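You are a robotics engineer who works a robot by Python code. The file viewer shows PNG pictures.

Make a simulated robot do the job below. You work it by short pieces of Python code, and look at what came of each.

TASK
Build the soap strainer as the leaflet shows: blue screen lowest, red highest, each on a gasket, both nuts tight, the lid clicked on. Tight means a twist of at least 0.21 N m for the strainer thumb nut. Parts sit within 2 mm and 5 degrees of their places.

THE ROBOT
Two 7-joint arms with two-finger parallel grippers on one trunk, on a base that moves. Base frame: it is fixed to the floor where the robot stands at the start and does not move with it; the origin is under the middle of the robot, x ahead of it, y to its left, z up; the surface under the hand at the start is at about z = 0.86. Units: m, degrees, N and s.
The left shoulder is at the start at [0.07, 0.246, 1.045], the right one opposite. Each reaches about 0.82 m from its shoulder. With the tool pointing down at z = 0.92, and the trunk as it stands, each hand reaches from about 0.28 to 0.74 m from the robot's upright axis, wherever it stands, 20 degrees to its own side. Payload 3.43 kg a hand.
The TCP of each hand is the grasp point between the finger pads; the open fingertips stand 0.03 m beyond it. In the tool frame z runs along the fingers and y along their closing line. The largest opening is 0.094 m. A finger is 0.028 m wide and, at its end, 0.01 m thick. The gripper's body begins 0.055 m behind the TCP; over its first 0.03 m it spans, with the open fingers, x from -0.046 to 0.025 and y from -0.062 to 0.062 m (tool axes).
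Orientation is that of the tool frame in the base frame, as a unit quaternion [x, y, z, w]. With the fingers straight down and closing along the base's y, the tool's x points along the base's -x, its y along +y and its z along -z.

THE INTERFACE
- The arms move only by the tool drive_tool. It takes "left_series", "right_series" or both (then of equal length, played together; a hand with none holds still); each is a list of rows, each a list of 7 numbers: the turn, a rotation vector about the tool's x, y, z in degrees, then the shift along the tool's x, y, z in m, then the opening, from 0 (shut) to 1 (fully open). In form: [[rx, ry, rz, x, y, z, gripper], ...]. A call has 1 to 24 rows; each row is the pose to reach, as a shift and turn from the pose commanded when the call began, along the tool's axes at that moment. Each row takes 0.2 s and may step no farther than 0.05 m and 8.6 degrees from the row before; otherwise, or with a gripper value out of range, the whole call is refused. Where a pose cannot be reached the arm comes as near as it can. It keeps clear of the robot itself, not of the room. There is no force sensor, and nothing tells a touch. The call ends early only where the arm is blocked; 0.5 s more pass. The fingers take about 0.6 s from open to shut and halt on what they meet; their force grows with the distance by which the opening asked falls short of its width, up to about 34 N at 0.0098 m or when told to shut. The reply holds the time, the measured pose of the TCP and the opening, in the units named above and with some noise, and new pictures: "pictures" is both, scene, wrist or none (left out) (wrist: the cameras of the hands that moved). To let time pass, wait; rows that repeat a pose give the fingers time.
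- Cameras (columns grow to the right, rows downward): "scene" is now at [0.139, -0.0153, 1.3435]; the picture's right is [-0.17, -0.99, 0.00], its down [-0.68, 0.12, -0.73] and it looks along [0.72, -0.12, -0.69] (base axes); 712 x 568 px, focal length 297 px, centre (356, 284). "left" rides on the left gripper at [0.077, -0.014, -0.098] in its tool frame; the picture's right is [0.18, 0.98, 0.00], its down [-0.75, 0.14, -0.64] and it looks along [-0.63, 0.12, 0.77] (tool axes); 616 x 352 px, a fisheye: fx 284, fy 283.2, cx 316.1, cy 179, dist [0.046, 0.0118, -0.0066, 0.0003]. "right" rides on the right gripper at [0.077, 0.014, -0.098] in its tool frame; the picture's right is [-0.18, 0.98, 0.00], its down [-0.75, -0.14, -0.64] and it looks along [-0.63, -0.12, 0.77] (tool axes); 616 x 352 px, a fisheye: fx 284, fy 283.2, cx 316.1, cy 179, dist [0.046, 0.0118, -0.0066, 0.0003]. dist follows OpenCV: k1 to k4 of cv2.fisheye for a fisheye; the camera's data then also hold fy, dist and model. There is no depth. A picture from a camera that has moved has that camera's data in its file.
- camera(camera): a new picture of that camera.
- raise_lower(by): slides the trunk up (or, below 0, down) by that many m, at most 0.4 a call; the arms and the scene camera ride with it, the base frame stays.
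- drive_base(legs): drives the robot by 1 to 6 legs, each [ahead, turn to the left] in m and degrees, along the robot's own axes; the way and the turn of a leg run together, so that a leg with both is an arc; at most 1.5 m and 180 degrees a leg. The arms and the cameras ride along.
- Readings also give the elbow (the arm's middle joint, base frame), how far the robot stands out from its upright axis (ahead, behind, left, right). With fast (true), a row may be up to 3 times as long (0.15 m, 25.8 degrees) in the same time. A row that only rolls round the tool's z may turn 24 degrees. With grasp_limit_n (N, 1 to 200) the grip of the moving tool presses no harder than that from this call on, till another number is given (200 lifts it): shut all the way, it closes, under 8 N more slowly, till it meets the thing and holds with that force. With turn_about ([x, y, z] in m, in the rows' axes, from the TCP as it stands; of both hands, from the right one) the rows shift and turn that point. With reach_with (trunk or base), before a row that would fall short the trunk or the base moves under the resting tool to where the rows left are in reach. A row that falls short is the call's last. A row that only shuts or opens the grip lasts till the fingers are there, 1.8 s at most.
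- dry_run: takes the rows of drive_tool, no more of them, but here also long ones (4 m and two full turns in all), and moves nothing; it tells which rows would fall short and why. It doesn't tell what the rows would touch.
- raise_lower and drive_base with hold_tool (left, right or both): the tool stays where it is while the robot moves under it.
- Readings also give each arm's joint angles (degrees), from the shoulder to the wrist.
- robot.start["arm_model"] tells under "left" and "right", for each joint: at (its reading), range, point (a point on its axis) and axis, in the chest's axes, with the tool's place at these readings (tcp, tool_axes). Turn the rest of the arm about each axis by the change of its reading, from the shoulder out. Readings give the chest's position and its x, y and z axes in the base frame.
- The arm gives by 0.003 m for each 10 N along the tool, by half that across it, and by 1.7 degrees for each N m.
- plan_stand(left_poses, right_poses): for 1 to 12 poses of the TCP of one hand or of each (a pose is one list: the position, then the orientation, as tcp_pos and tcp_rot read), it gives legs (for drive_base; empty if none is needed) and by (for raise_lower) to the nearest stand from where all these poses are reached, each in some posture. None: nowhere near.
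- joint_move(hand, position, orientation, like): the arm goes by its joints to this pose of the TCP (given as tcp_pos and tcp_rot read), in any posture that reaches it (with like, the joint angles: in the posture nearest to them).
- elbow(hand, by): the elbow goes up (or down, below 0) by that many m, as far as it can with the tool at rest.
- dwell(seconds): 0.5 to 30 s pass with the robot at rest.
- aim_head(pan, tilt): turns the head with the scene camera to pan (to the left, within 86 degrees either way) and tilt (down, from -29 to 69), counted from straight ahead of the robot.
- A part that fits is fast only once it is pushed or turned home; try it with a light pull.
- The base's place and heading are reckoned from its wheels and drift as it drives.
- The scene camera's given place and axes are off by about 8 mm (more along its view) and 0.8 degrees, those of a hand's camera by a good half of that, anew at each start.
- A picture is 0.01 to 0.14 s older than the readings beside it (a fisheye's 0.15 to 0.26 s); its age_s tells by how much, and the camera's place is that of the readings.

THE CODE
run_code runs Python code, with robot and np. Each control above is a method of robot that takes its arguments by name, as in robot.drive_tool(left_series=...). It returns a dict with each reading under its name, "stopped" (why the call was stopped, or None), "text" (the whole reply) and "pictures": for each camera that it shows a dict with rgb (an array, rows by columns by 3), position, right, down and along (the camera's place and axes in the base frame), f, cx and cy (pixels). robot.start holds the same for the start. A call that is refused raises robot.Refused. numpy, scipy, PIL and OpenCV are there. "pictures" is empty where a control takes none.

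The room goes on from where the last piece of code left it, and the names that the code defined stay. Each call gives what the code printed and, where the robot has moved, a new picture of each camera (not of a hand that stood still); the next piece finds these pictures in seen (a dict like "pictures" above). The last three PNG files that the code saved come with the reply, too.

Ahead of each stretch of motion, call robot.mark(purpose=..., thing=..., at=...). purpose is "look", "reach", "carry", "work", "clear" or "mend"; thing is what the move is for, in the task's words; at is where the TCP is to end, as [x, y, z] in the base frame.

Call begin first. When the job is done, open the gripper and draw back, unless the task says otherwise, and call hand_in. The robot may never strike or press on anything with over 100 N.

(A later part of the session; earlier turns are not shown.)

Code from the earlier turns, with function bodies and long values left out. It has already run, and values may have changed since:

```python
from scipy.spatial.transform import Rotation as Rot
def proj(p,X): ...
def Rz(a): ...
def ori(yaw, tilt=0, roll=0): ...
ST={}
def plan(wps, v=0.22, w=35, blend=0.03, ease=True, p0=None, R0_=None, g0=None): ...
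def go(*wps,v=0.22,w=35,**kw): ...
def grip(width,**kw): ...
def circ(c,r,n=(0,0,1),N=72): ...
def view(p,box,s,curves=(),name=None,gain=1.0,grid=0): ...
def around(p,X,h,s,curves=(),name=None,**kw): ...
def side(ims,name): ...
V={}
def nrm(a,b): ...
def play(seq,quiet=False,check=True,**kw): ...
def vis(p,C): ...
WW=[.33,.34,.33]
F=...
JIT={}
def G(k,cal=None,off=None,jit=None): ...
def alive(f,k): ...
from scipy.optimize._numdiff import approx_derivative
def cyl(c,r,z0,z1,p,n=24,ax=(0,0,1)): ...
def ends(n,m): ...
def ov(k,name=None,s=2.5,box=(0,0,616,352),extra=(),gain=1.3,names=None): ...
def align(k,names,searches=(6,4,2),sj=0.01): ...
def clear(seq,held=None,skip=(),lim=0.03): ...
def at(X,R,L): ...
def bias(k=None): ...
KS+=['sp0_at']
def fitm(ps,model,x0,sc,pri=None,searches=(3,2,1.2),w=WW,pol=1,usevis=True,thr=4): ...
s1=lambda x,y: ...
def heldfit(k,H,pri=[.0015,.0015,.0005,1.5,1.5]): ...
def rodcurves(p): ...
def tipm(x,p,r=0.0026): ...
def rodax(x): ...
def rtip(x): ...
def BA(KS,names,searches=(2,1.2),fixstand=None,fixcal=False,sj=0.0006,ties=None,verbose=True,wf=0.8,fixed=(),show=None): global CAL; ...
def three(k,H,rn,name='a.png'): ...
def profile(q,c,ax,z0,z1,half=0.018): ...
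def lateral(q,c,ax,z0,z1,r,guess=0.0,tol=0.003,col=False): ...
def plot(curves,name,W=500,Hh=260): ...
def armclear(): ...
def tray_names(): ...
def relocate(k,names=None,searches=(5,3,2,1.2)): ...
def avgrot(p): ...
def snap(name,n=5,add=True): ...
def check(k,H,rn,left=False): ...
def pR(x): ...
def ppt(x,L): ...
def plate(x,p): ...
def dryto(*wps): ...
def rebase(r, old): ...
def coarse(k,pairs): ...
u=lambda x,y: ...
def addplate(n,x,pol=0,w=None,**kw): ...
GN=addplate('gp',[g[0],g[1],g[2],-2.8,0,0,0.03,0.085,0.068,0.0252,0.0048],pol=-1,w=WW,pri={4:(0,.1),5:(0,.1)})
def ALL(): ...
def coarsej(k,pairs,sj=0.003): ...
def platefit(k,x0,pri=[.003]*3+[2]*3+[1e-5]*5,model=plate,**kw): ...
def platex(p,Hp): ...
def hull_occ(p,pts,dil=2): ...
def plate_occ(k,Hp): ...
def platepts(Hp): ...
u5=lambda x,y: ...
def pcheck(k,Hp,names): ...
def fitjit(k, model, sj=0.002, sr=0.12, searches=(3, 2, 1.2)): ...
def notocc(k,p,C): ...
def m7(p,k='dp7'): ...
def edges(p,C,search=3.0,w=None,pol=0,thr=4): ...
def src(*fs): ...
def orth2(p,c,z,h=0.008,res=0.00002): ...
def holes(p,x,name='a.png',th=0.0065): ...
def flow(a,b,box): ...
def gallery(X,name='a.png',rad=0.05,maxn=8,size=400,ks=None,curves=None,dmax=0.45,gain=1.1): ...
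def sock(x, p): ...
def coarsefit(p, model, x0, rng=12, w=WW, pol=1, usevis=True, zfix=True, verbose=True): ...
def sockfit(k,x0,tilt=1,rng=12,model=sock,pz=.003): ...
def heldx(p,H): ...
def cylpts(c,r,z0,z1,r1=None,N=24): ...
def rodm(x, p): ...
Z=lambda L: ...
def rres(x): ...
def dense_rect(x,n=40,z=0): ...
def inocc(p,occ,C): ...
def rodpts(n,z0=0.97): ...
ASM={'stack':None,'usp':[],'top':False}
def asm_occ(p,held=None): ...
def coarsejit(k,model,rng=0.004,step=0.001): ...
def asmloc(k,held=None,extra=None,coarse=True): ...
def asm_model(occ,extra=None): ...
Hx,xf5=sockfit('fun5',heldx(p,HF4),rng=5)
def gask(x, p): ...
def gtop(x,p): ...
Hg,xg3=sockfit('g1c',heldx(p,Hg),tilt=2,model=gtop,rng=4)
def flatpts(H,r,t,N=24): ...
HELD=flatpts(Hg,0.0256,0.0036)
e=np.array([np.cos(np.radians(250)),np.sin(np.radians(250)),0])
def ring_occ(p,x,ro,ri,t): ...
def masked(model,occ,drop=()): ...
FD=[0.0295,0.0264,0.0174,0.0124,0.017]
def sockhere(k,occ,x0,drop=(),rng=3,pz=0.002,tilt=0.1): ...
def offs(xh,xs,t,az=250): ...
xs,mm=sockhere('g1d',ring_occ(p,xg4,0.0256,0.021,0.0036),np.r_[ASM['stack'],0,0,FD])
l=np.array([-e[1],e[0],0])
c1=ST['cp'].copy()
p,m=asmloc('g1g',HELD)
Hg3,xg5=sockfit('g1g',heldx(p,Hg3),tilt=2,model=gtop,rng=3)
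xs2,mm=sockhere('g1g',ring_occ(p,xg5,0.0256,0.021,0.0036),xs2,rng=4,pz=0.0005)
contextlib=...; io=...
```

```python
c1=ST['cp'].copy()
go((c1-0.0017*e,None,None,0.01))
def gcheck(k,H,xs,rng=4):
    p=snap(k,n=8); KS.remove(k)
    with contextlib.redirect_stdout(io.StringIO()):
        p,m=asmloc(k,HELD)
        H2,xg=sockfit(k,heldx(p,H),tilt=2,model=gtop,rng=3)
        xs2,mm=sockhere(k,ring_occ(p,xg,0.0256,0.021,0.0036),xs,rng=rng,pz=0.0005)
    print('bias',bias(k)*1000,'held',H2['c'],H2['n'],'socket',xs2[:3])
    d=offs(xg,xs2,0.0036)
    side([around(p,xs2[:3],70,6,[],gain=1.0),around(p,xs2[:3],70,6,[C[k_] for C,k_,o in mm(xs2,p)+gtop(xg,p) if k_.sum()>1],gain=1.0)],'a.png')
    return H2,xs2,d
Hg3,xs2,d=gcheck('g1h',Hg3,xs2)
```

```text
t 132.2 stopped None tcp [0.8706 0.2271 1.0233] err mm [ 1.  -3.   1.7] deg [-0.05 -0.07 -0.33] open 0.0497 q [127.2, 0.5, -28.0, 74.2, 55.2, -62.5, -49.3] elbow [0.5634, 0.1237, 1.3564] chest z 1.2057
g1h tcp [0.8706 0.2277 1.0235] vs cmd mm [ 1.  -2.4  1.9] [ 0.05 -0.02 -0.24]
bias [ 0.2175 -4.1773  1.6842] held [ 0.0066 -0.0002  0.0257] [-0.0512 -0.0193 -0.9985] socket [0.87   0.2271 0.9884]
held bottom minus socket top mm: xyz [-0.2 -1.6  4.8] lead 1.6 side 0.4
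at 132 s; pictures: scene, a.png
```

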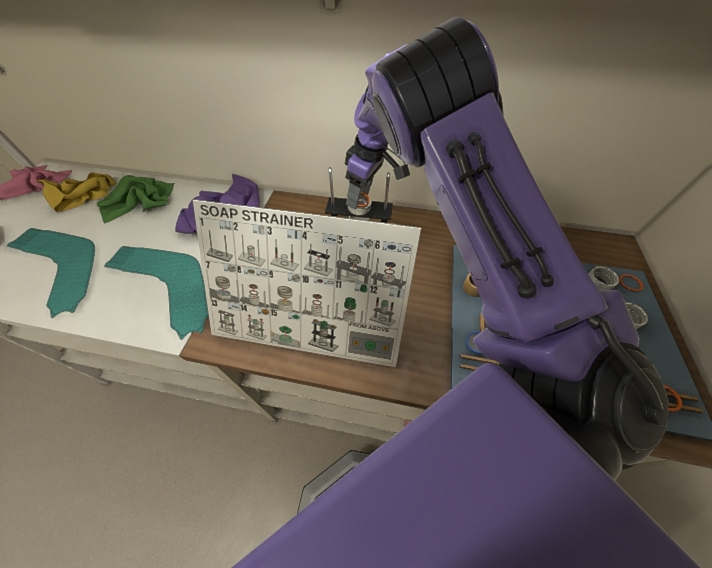

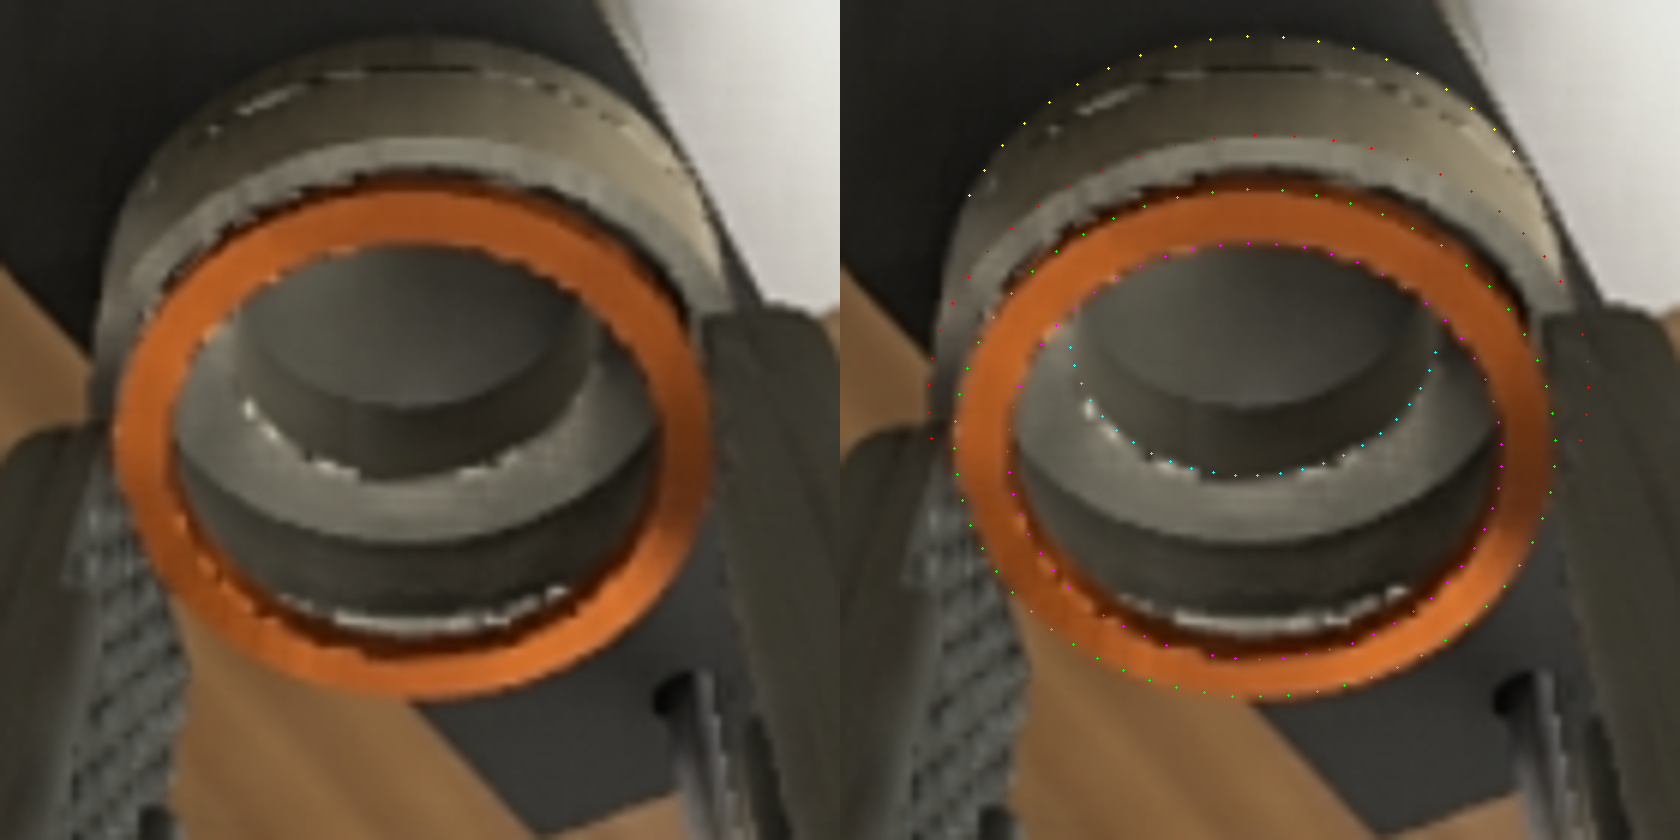

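```python
c1=ST['cp'].copy()
go((c1-0.0013*e-0.0002*l+[0,0,-0.0005],None,None,0.01))
Hg3,xs2,d=gcheck('g1i',Hg3,xs2)
```

```text
t 132.8 stopped None tcp [0.8702 0.2275 1.0228] err mm [ 0.4 -3.9  1.7] deg [-0.05 -0.07 -0.33] open 0.0497 q [127.1, 0.4, -27.9, 74.4, 55.2, -62.3, -49.3] elbow [0.5634, 0.1237, 1.3564] chest z 1.2057
g1i tcp [0.8696 0.2281 1.0225] vs cmd mm [-0.2 -3.3  1.5] [-0.01  0.08 -0.26]
bias [ 0.2692 -3.7441  0.9201] held [ 0.0066 -0.0002  0.0256] [-0.0532 -0.0178 -0.9984] socket [0.8701 0.227  0.9883]
held bottom minus socket top mm: xyz [-0.1  0.1  3.8] lead -0.1 side -0.1
at 133 s; pictures: scene, a.png
```

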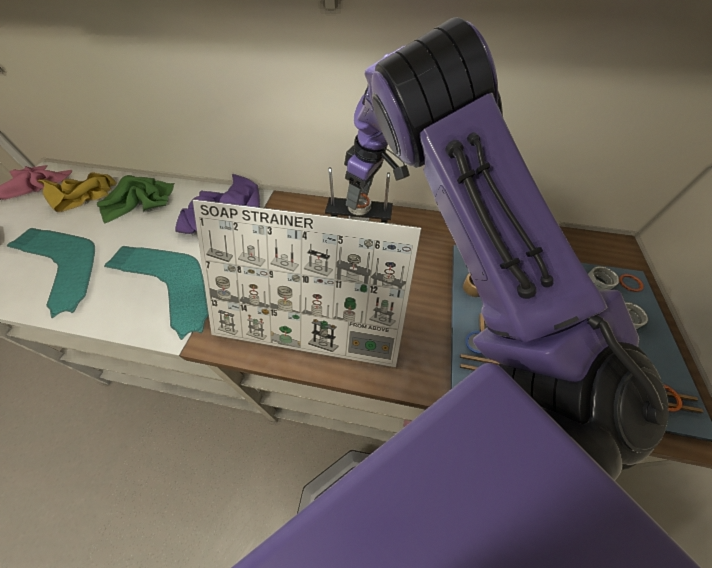

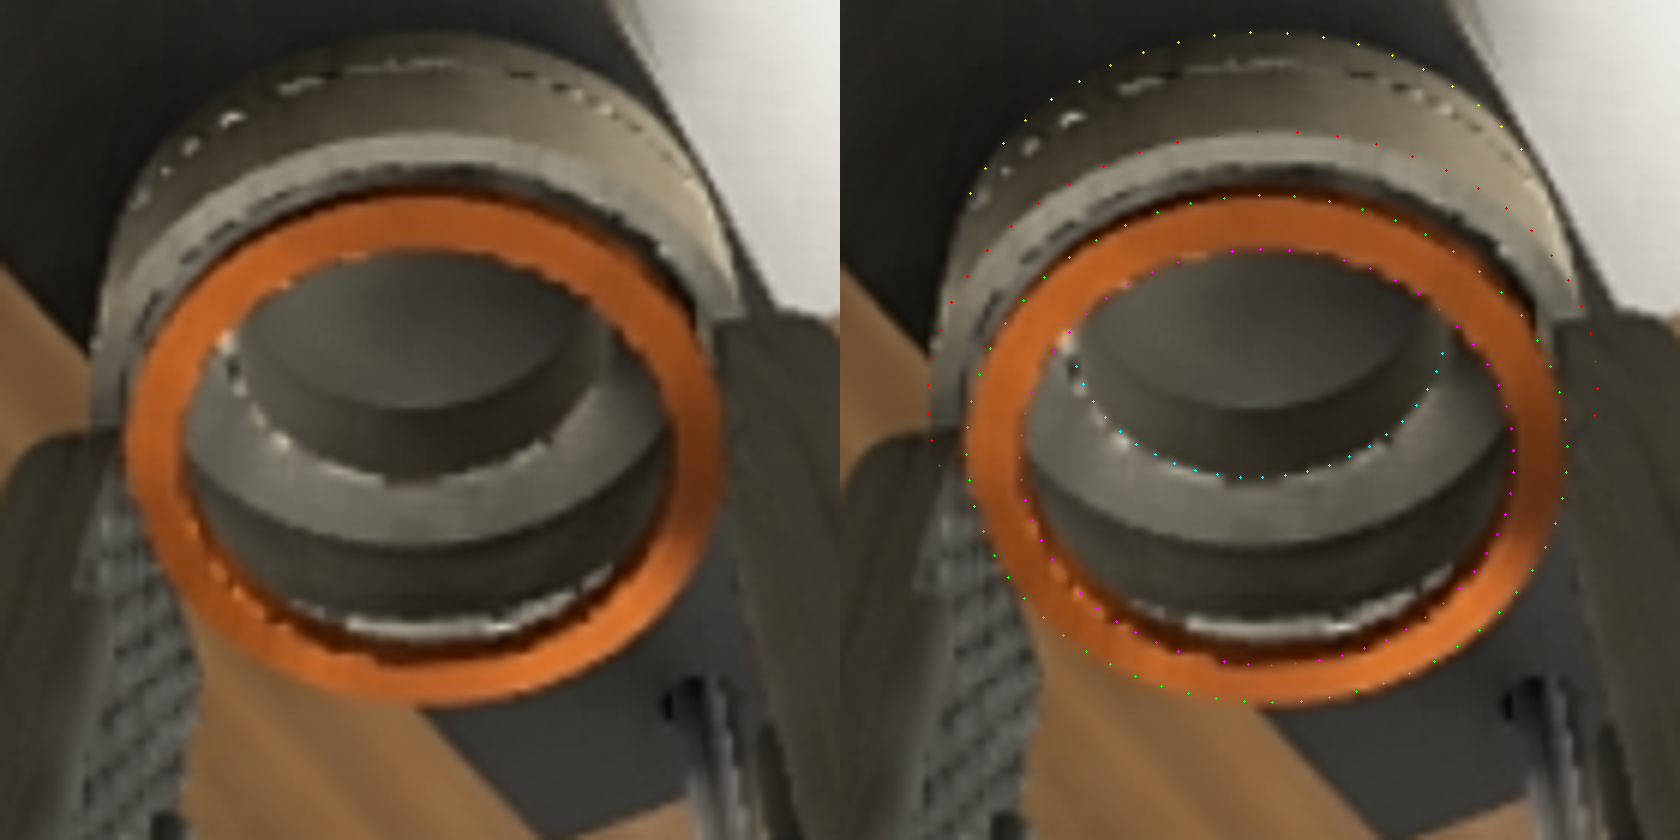

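```python
robot.mark(purpose='clear',thing='gasket',at=[0.87,0.23,1.12])
grip(0.058)
p=snap('g1j',n=8); KS.remove('g1j')
p,m=asmloc('g1j')
around(p,xs2[:3],80,6,[],'a.png')
```

```text
t 133.9 stopped None tcp [0.8699 0.2296 1.0229] err mm [ 0.1 -1.8  1.8] deg [-0.12  0.03 -0.32] open 0.0582 q [127.0, 0.4, -27.8, 74.1, 55.2, -62.4, -49.0] elbow [0.5641, 0.1244, 1.3608] chest z 1.2057
g1j tcp [0.8703 0.2302 1.0234] vs cmd mm [ 0.5 -1.2  2.3] [ 0.03 -0.05 -0.28]
coarse jit mm [ 0. -1. -1.]
jit [-0.0003 -0.0012 -0.0006  0.2063 -0.0274  0.0141] sd [0.0001 0.0001 0.0001 0.0467 0.0816 0.0834] [(39, 0.21), (10, 0.03), (31, 0.29), (50, 0.29), (14, 0.28)]
true-cmd mm [ 0.2 -2.4  1.8]
at 134 s; pictures: scene, right, a.png
```

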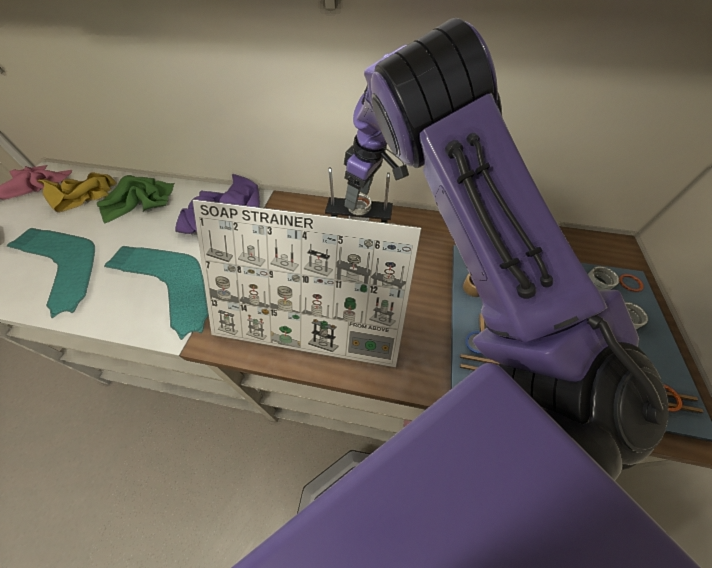

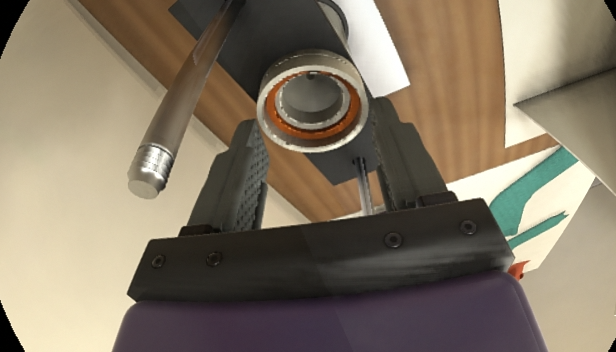

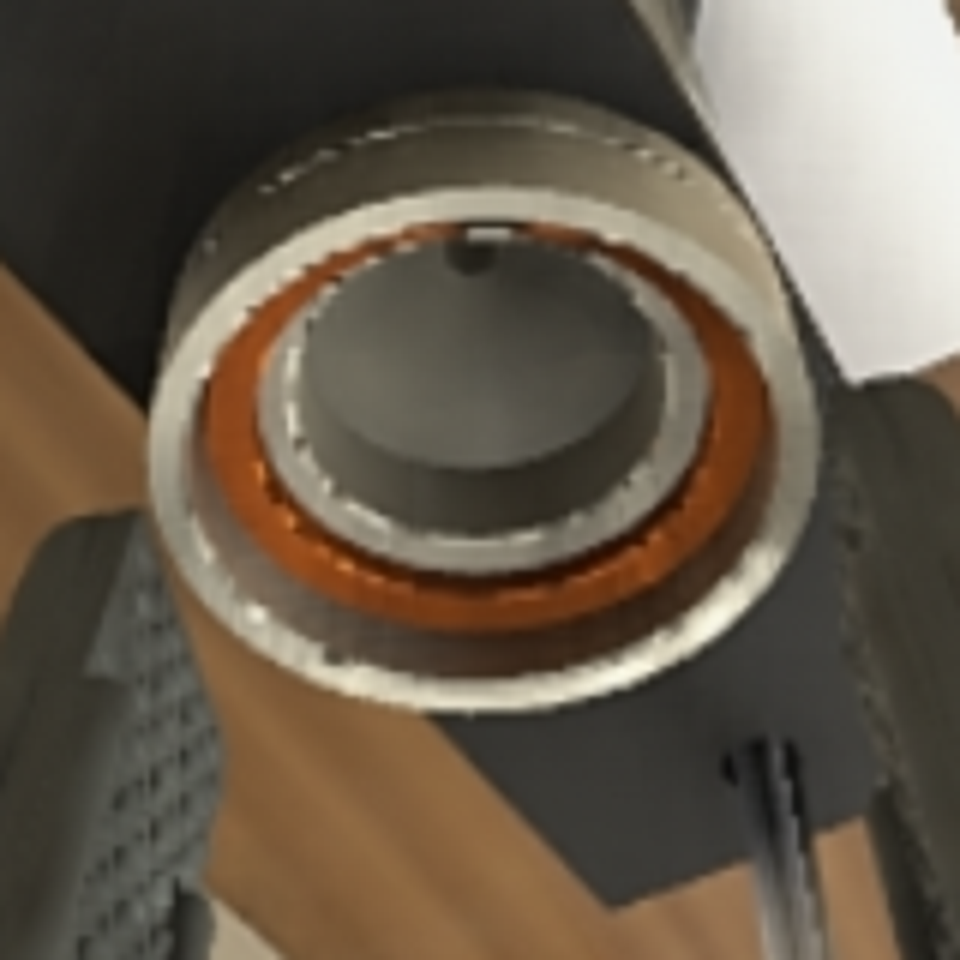

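```python
def asmfit(k,occ_held=None,sockx=None,sockocc=None,drop=(2,),free_mid=True):
    # joint fit of the view's jitter, the dark plate's place and the top socket
    j0=JIT[k].copy(); m0=F['mid']['x'].copy(); mm=masked(sock,sockocc if sockocc is not None else np.zeros((352,616),bool),drop); base=asm_model(asm_occ(G(k),occ_held))
    def mod(z):
        F['mid']['x']=m0+np.r_[z[6:9]*1e-3,z[9]*0.3,np.zeros(7)]; q=G(k,jit=j0+z[:6]*([1e-3]*3+[.1]*3)); out=base(q)
        if sockx is not None: out=out+mm(sockx+np.r_[z[10:13]*1e-3,np.zeros(7)],q)
        F['mid']['x']=m0; return q,out
    z=np.zeros(13)
    for s in(2.5,1.5,1.2):
        q,M=mod(z); E=[]
        for C,m_,o in M:
            e_,n,ok=edges(q,C,s,**{a:b for a,b in o.items() if a!='wt'}); E.append((e_,n,ok&m_&vis(q,C),o.get('wt',1)))
        def f(z):
            q,M=mod(z); return np.concatenate([np.sum((proj(q,it[0])-e_)*n,1)[ok] for it,(e_,n,ok,wt) in zip(M,E)])
        w0=np.concatenate([np.full(ok.sum(),wt) for e_,n,ok,wt in E])
        for it in range(3):
            r0=f(z); W=w0/.6/np.sqrt(1+(r0/(max(.35,s/2) if it==0 else .4))**2)
            g_=lambda y:np.r_[f(y)*W,(j0/([1e-3]*3+[.1]*3)+y[:6])/[2,2,2,1.5,1.5,1.5],y[6:10]/[1,1,.5,1],y[10:]/[3,3,2]]
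            J=approx_derivative(g_,z,abs_step=1e-2); z=z-np.linalg.solve(J.T@J,J.T@g_(z))
    sd=np.sqrt(np.diag(np.linalg.inv(J.T@J))); JIT[k]=j0+z[:6]*([1e-3]*3+[.1]*3); mid=m0+np.r_[z[6:9]*1e-3,z[9]*0.3,np.zeros(7)]
    ax=(rtip(F['rodR']['x'])+rtip(F['rodL']['x']))/2
    print(k,'jit',(JIT[k][:3]*1e3).round(1),JIT[k][3:].round(2),'med',np.median(np.abs(f(z))).round(2),'| plate',mid[:4],'off axis',((mid[:2]-ax[:2])*1e3).round(1),'sd',sd[6:9].round(1))
    xs=None
    if sockx is not None: xs=sockx+np.r_[z[10:13]*1e-3,np.zeros(7)]; print('   socket',xs[:3],'off axis',((xs[:2]-ax[:2])*1e3).round(1),'sd',sd[10:].round(1))
    return mid,xs
_,_=asmfit('fun5',None,np.r_[xf5[:3],0,0,FD],drop=())
mid,xs=asmfit('g1j',None,xs2,drop=())
print(gallery(F['blue']['x'][:3],'a.png',rad=0.045,maxn=8))
```

```text
fun5 jit [ 0.6 -0.7 -0.7] [-0.02 -0.17 -0.01] med 0.2 | plate [ 0.8709  0.2294  0.97   -0.5716] off axis [-0.2  0.1] sd [0.2 0.2 0.3]
   socket [0.8707 0.2305 0.9888] off axis [-0.3  1.2] sd [0.2 0.1 0.3]
g1j jit [-0.2 -1.3 -0.7] [ 0.11 -0.   -0.02] med 0.2 | plate [ 0.8709  0.2283  0.9698 -0.5299] off axis [-0.1 -1. ] sd [0.2 0.5 0.3]
   socket [0.8698 0.2269 0.9885] off axis [-1.2 -2.4] sd [0.2 0.2 0.3]
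[('dp0', np.float64(0.348), 49), ('g1a', np.float64(0.379), 24), ('cup_up4', np.float64(0.392), 47), ('cup_up3', np.float64(0.393), 48), ('A0', np.float64(0.395), 47), ('cup_up', np.float64(0.406), 50), ('cup_up2', np.float64(0.407), 50), ('dp4', np.float64(0.412), 56)]
['dp0', 'g1a', 'cup_up4', 'cup_up3', 'A0', 'cup_up', 'cup_up2', 'dp4']
at 134 s; pictures: a.png
```

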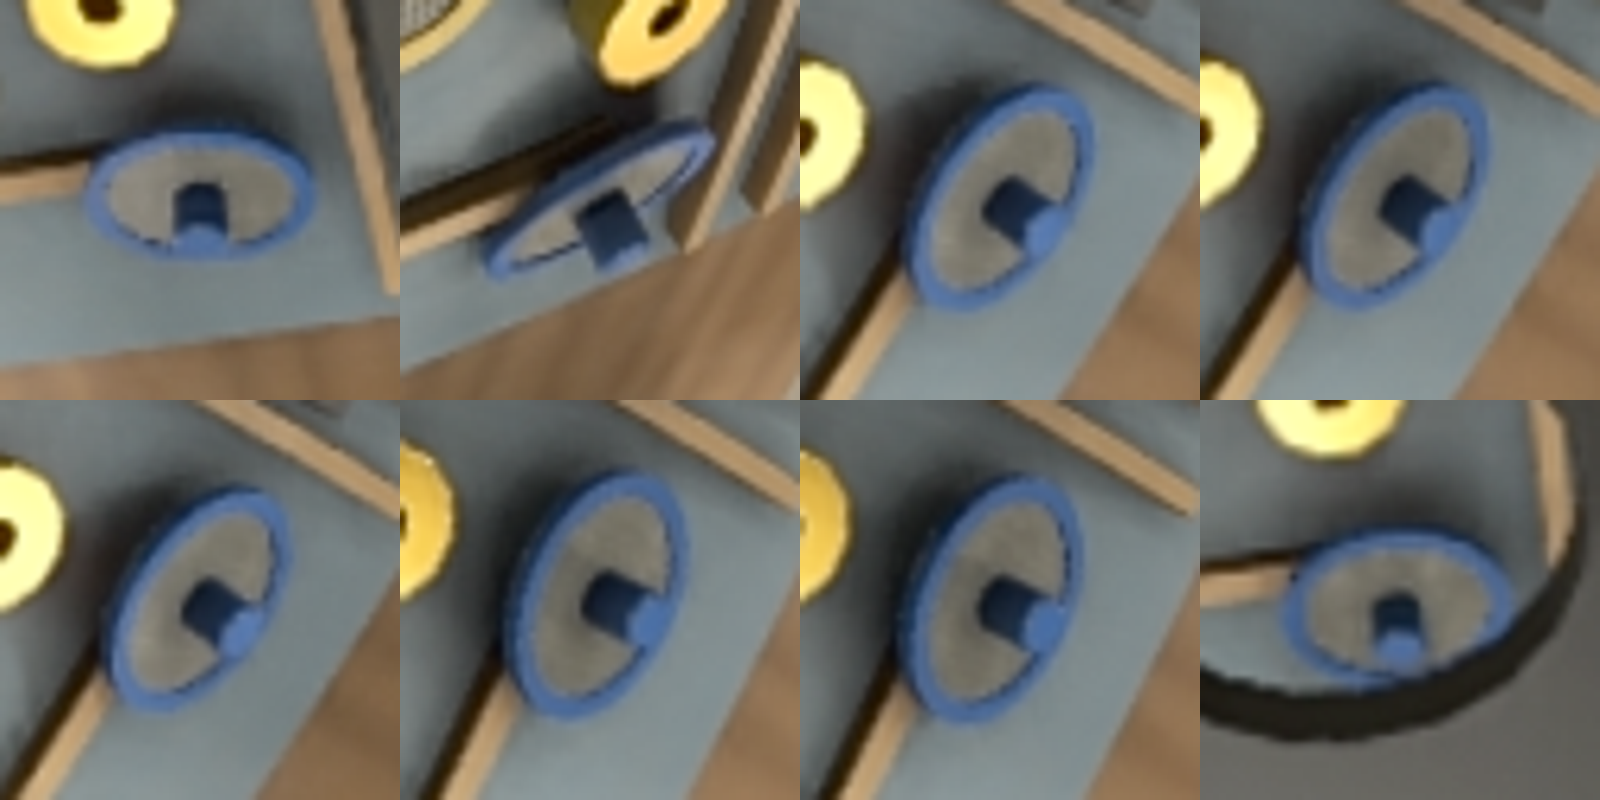

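```python
F['mid']['x'][:4]=[0.8709,0.2284,0.9699,-0.54]; ASM['stack']=xs[:3].copy()
AX=((rtip(F['rodR']['x'])+rtip(F['rodL']['x']))/2)[:2]
COL={'blue':[-0.7,-0.2,0.9],'yel':[0.5,0.4,-0.9],'red':[1,-0.5,-0.5]}
def scrmodel(col):
    w=COL[col]
    def m(x,p):
        # x: centre of the rim's top, tilts, r_out, r_in, thickness, knob r, knob top height
        n=nrm(x[3],x[4]); c=np.array(x[:3]); out=[]
        K=circ(c+n*x[9],x[8],n,24); occ=hull_occ(p,np.r_[K,circ(c-n*0.001,x[8],n,24)],1)
        T=circ(c,x[5],n,60); f=np.sum((p['position']-T)*(T-c),1)>0
        out.append((T,~f&~inocc(p,occ,T),dict(w=w,pol=-1,thr=5)))
        v=p['position']-c; v-=n*(v@n); v/=np.linalg.norm(v); tw=(T-c)@v/x[5]
        out.append((T,f&(tw>0.6)&~inocc(p,occ,T),dict(w=WW,pol=-1,thr=5)))
        out.append((T-n*x[7],f&(tw>0.3),dict(w=w,pol=-1,thr=5)))
        I=circ(c,x[6],n,60); out.append((I,(tw>-0.2)&~inocc(p,occ,I),dict(w=w,pol=1,thr=5)))
        out.append((cyl(c,x[8],0.001,x[9]-0.001,p,10,n),ends(10,2),dict(w=w,pol=-1,thr=5)))
        fk_=np.sum((p['position']-K)*(K-c-n*x[9]),1)>0
        out.append((K,fk_,dict(w=WW,pol=-1,thr=5))); out.append((K,~fk_,dict(w=w,pol=-1,thr=5)))
        return out
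    return m
for k in('fun1','fun2'): align(k,['sp2','sp2b','sp2t','lid'],searches=(4,3,2,1.2),sj=0.002)
SCS=[1e-3]*3+[1,1]+[1e-3]*5
ks=['g1a','g1b','dp0']; ps=[G(k) for k in ks]
xy=fitm(ps,scrmodel('yel'),np.r_[F['yel']['x'][:3]+[0,0,0.001],F['yel']['x'][4:6],0.0255,0.021,0.004,0.006,0.012],SCS,pri=[.003]*3+[3,3]+[.002]*5)
ims=[around(q,xy[:3],int(0.04/np.linalg.norm(q['position']-xy[:3])*284),1,[]) for q in ps]
ims=[around(q,xy[:3],h,520/(2*h),[c[m] for c,m,_ in scrmodel('yel')(xy,q) if m.sum()>1]) for q in ps for h in[int(0.04/np.linalg.norm(q['position']-xy[:3])*284)]]
side(ims,'a.png')
ks=['fun0','dp0','g1a','cup_up4']; ps=[G(k) for k in ks]
xb=fitm(ps,scrmodel('blue'),np.r_[F['blue']['x'][:3]+[0,0.002,0.001],F['blue']['x'][4:6],xy[5:]],SCS,pri=[.003]*3+[3,3]+[.0003]*5,searches=(4,3,2,1.2))
ims=[around(q,xb[:3],h,400/(2*h),[c[m] for c,m,_ in scrmodel('blue')(xb,q) if m.sum()>1]) for q in ps for h in[int(0.04/np.linalg.norm(q['position']-xb[:3])*284)]]
side(ims,'b.png')
```

```text
align fun1 [-0.6  0.2  3. ] [('sp2', 44, 0.1), ('sp2b', 18, 0.09), ('lid', 38, 0.21)]
align fun2 [-0.6 -1.2  0.2] [('sp2', 42, 0.09), ('sp2b', 18, 0.09), ('lid', 37, 0.2)]
fit [  0.6339  -0.1789   0.8805  -0.1541 -15.1598   0.0256   0.021    0.0007   0.0054   0.0111] sd [0.0001 0.0001 0.0001 0.2624 0.2769 0.0001 0.0001 0.0002 0.0001 0.0002] n 413 med 0.28 inl 0.85
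fit [ 0.5741 -0.0768  0.8811  0.9534 14.9299  0.0256  0.0208  0.0012  0.0057  0.0111] sd [0.0001 0.0002 0.0002 0.2704 0.3106 0.0001 0.0001 0.0002 0.0001 0.0002] n 385 med 0.16 inl 0.82
at 134 s; pictures: a.png, b.png
```

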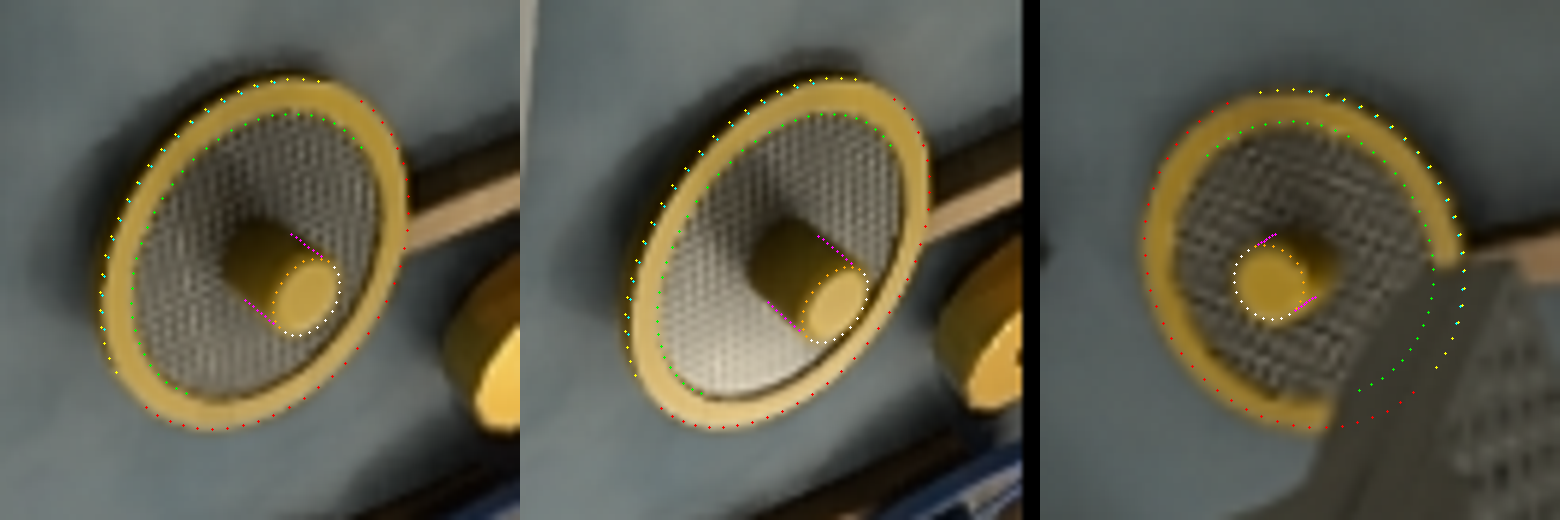

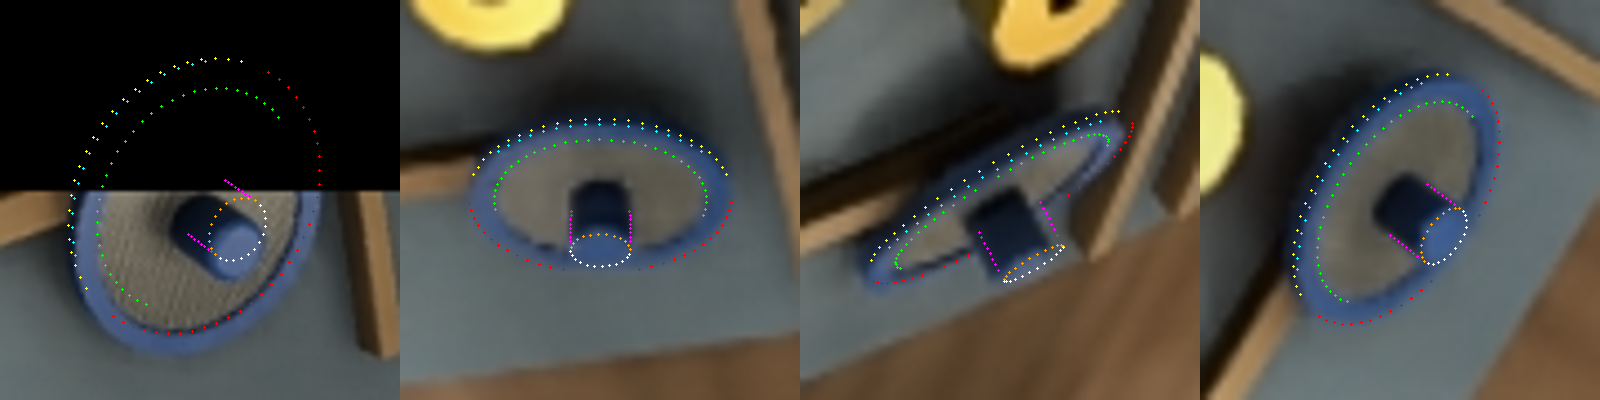

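```python
def Ralign(a):
    a=np.array(a,float)/np.linalg.norm(a); v=np.cross([0,0,1],a); s=np.linalg.norm(v)
    return np.eye(3) if s<1e-9 else Rot.from_rotvec(v/s*np.arcsin(s)).as_matrix()
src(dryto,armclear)
SD=[0.0256,0.021,0.003,0.0057,0.0111]
ab=nrm(xb[3],xb[4]); cb_=xb[:3]+[0,0.0015,0]
SH=np.array([0.151,0.104,1.205])+Rz(42.7)@[0.07,-0.246,0]
for yaw,tilt in((0,-10),(0,-14),(20,-12),(30,-14),(-20,-10),(70,0)):
    R=Ralign(ab)@ori(yaw,tilt); T=at(cb_+ab*0.005,R,[0,0,0.03]); W=T-R[:,2]*0.19
    print(yaw,tilt,'dist',np.linalg.norm(W-SH).round(3),np.linalg.norm(W-R[:,2]*0.03-SH).round(3))
    dryto(([0.87,0.23,1.125],ori(70)),([0.8,0.03,1.125],ori(50)),(T+[0.06,-0.01,0.1],R),(T-R[:,2]*0.03,R),(T,R))
```

```text
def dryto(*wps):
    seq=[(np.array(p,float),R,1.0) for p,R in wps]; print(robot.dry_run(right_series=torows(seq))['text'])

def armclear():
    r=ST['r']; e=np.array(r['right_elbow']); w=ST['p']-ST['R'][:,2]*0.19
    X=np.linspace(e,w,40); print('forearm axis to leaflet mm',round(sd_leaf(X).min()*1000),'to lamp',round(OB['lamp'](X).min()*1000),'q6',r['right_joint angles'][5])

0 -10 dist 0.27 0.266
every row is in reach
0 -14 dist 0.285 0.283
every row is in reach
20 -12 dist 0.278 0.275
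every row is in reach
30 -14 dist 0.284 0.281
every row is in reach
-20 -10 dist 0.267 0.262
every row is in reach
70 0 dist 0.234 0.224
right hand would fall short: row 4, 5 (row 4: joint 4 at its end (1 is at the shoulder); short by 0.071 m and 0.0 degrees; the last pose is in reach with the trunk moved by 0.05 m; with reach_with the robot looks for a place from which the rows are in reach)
at 134 s; pictures: scene
```

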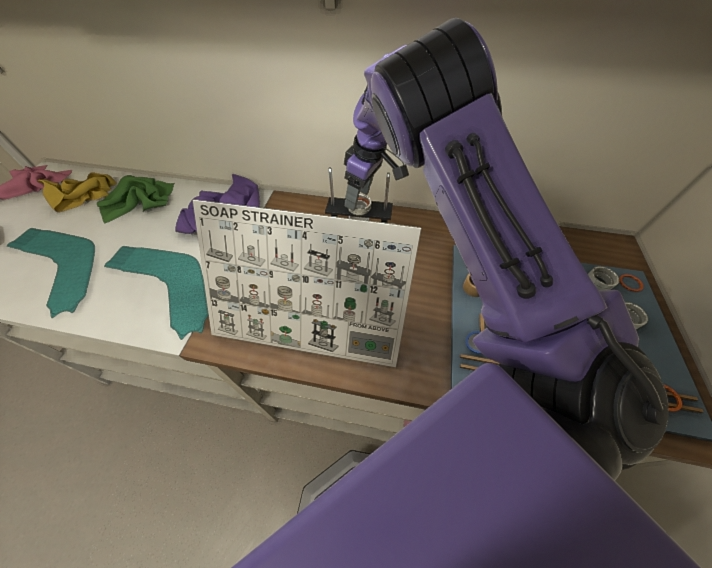

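```python
Rb=Ralign(ab)@ori(20,-10); Lk=np.array([-0.003,0,0.03]); Tb=at(cb_+ab*0.004,Rb,Lk); hov=Tb-Rb[:,2]*0.03
c1=ST['cp'].copy()
seq=plan([([c1[0],c1[1],1.115],ori(70,8),0.04),([0.825,0.09,1.13],ori(60,0),0.03),([0.74,-0.05,1.08],Ralign(ab*[1,.5,1])@ori(40,-5),0.03),(hov+[0.035,0,0.045],Rb,0.03),(hov,None,None,0.15)])
clear(seq,skip=('stack','mid'))
robot.mark(purpose='reach',thing='blue screen',at=Tb.tolist())
play(seq); armclear()
p=snap('bl0',n=8)
ov('bl0','a.png',2.5,names=[n for n in tray_names()+GN if alive(F[n],'bl0')],extra=[c[m] for c,m,_ in scrmodel('blue')(np.r_[xb[:5],SD],p) if m.sum()>1])
```

```text
rows 17 clearances mm [(14, 'blue', 'fingers', 16), (15, 'rodR', 'fingers', 4), (23, 'leaflet', 'wrist', 16), (27, 'rodR', 'body', 0)]
t 137.9 stopped None tcp [ 0.5844 -0.0577  0.9433] err mm [ 2.3 -1.2  1.5] deg [ 0.1   0.06 -0.07] open 0.0304 q [139.6, -9.2, -35.7, 142.1, 40.2, -30.8, -27.7] elbow [0.5047, 0.1269, 1.4085] chest z 1.2056
forearm axis to leaflet mm 88 to lamp 268 q6 -30.8
bl0 tcp [ 0.5836 -0.0577  0.9428] vs cmd mm [ 1.5 -1.2  1. ] [ 0.17  0.05 -0.27]
at 138 s; pictures: scene, right, a.png
```

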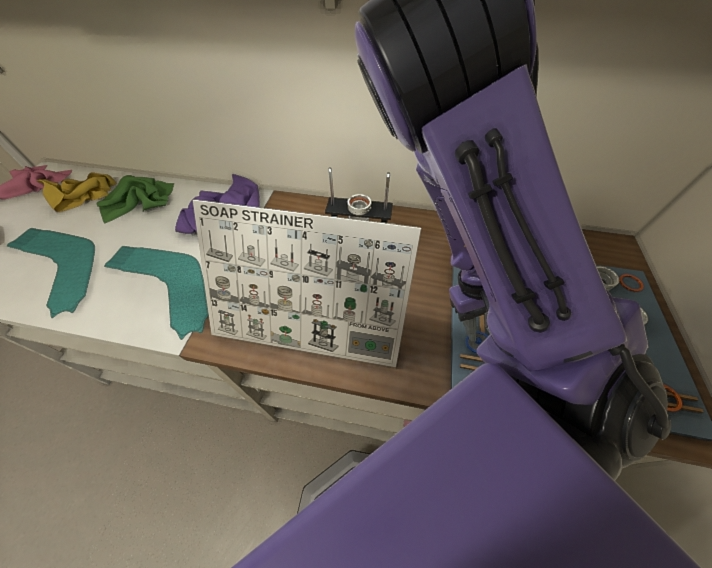

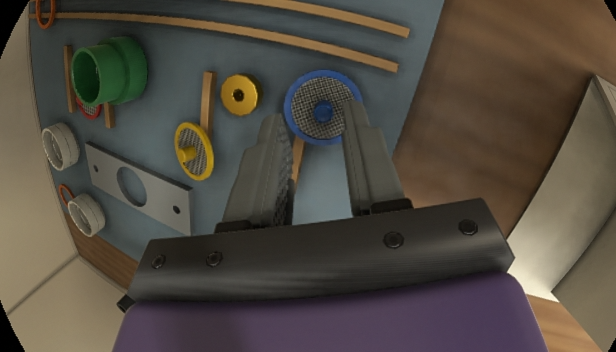

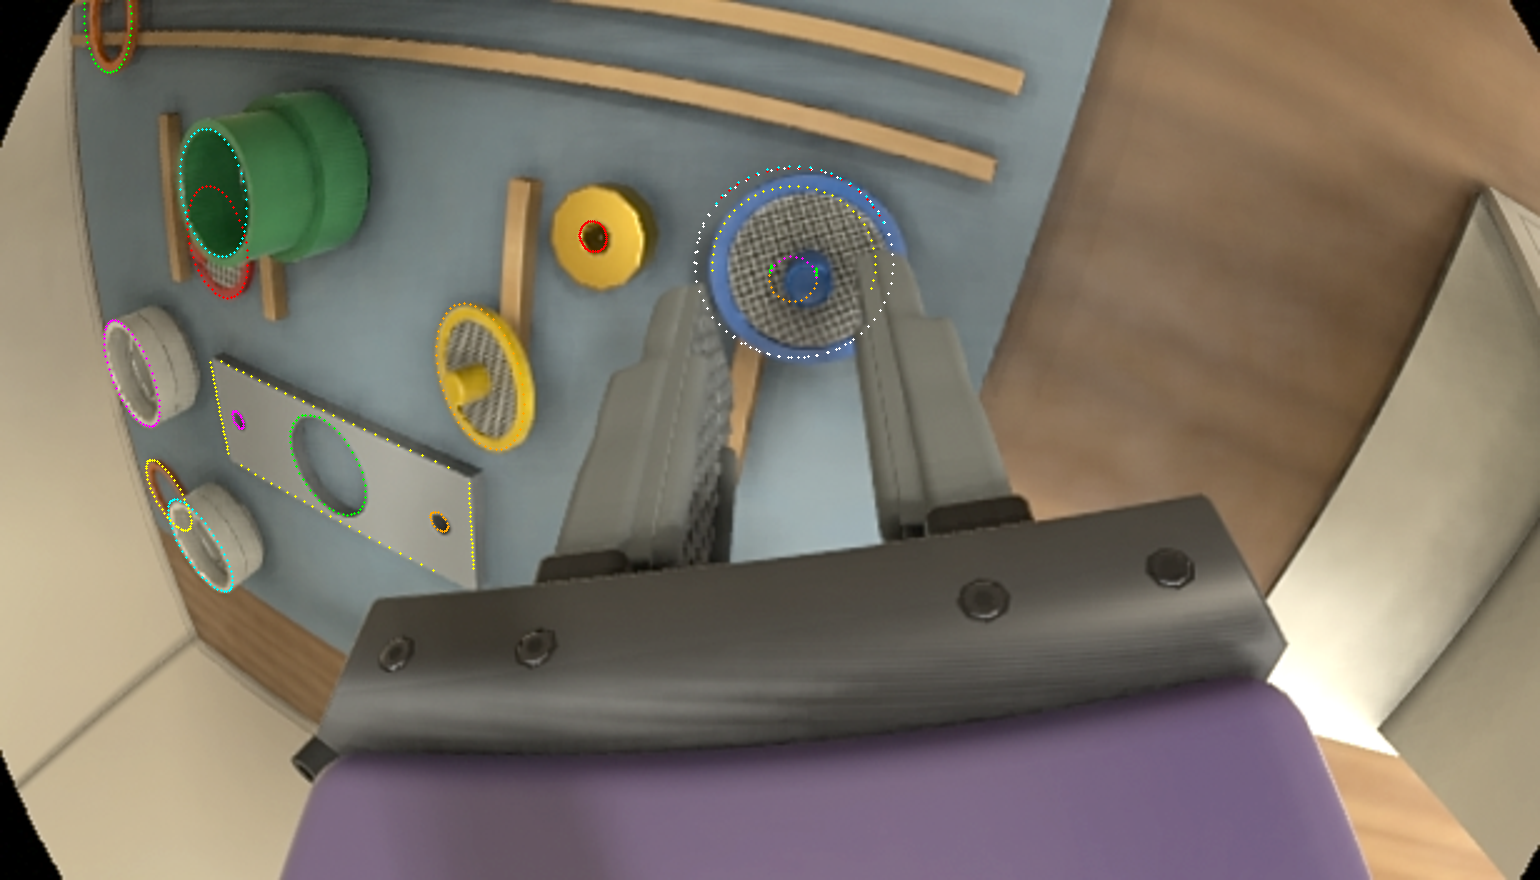

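```python
align('bl0',GN+['hop','nut1','ring1'],searches=(3,2,1.2),sj=0.002)
p=G('bl0'); mb=scrmodel('blue')
x=coarsefit(p,mb,np.r_[xb[:5],SD],10)
xb=fitm([p,G('fun2')],mb,x,SCS,pri=[.003,.003,.002,2,2,1e-5,1e-5,1e-5,.0005,.001],searches=(3,2,1.2))
xb1=fitm([p],mb,xb,SCS,pri=[.003,.003,.002,1,1,1e-5,1e-5,1e-5,.0005,.001])
side([around(p,xb1[:3],55,8,[c[m] for c,m,_ in mb(xb1,p) if m.sum()>1]),around(G('fun2'),xb1[:3],45,8,[c[m] for c,m,_ in mb(xb1,G('fun2')) if m.sum()>1])],'a.png'); print(bias('bl0'))
```

```text
align bl0 [-0.  -1.2 -0.2] [('gp', 84, 0.1), ('gpB', 49, 0.1), ('gpR', 21, 0.1), ('gpL', 21, 0.2), ('hop', 48, 0.19), ('nut1', 49, 0.21), ('ring1', 40, 0.2)]
coarse px [4. 2.] mm [0.7 2.8 0. ] score 103.1
fit [ 0.5746 -0.0738  0.8813  1.1737 14.6924  0.0256  0.021   0.003   0.0058  0.0103] sd [0.     0.     0.0001 0.2891 0.3434 0.     0.     0.     0.0001 0.0002] n 219 med 0.2 inl 0.9
fit [ 0.5749 -0.0741  0.8801  0.8114 14.51    0.0256  0.021   0.003   0.0058  0.0102] sd [0.0001 0.0002 0.0005 0.6744 0.5733 0.     0.     0.     0.0001 0.0006] n 126 med 0.2 inl 0.97
[ 0.0015 -0.0024  0.0008]
at 138 s; pictures: a.png
```

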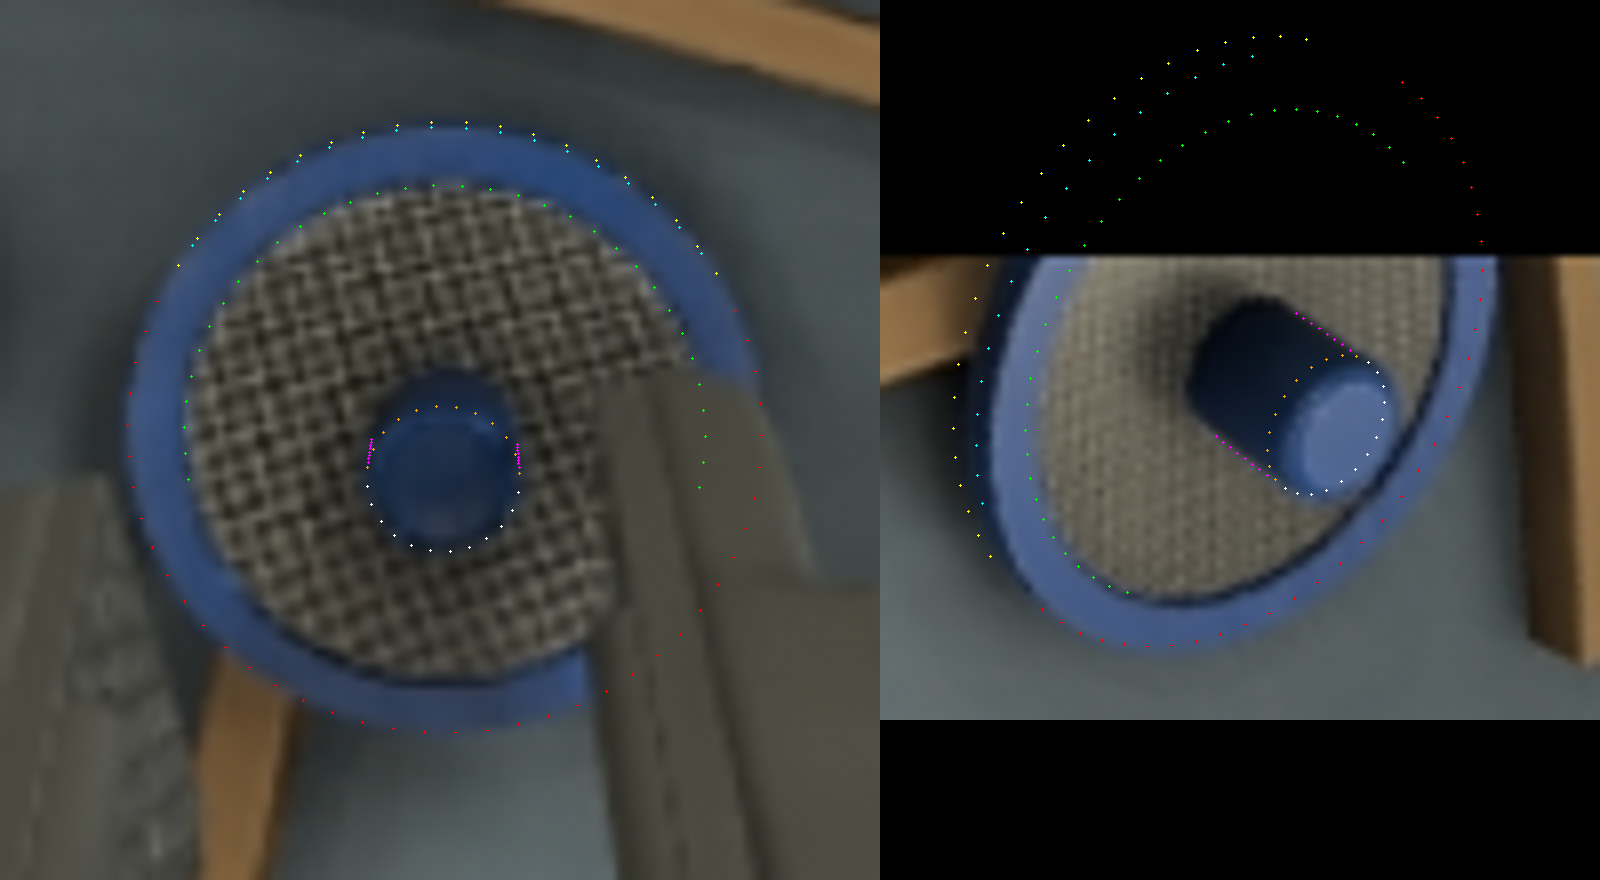

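```python
SD=[0.0256,0.021,0.003,0.0058,0.0105]
ab=nrm(1.0,14.6); cb_=np.array([0.5747,-0.0739,0.8809])
Rb=Ralign(ab)@ori(20,-10); Tb=at(cb_+ab*0.0033,Rb,[-0.003,0,0.0307])-bias('bl0')
go((Tb+ab*0.016,Rb,0.026,0.07),(Tb,Rb,0.024,0.05))
p=snap('bl1',n=8)
align('bl1',GN+['hop','nut1','ring1'],searches=(3,2,1.2),sj=0.002); p=G('bl1')
Hb,xb2=sockfit('bl1',np.r_[cb_,1.0,14.6,SD],tilt=0.5,model=mb,rng=4,pz=0.001)
n_=Hb['n']; print('tip corners over the rim plane mm',[round((np.array([sx*.014,sy*.012,.0307])-Hb['c'])@n_*1000,1) for sx in(-1,1) for sy in(-1,1)],'knob',Hb['c']+n_*0.006)
around(p,xb2[:3],70,6,[c[m] for c,m,_ in mb(xb2,p) if m.sum()>1],'a.png')
```

```text
t 139.1 stopped None tcp [ 0.5761 -0.0637  0.9158] err mm [ 0.1 -1.6  3. ] deg [ 0.2   0.17 -0.26] open 0.0239 q [135.8, -3.4, -33.7, 141.5, 40.1, -23.1, -31.4] elbow [0.5327, 0.1147, 1.3961] chest z 1.2056
bl1 tcp [ 0.576  -0.0628  0.9151] vs cmd mm [ 0.  -0.7  2.3] [ 0.42  0.09 -0.24]
align bl1 [0.6 0.2 3.4] [('gp', 65, 0.09), ('gpB', 49, 0.1), ('gpR', 21, 0.1), ('gpL', 13, 0.09), ('hop', 49, 0.2), ('nut1', 49, 0.11), ('ring1', 39, 0.2)]
coarse px [0.5 0. ] mm [-0.1  0.3  0. ] score 61.3
fit [ 0.575  -0.0739  0.8798  0.6905 14.603   0.0256  0.021   0.003   0.0058  0.0105] sd [0.0001 0.0001 0.0004 0.3772 0.4436 0.     0.     0.     0.     0.    ] n 84 med 0.21 inl 0.87
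in tool [-0.0057 -0.001   0.0398] [ 0.18    0.0084 -0.9836]
tip corners over the rim plane mm [np.float64(7.4), np.float64(7.6), np.float64(12.5), np.float64(12.7)] knob [-0.0047 -0.001   0.0339]
at 139 s; pictures: scene, right, a.png
```

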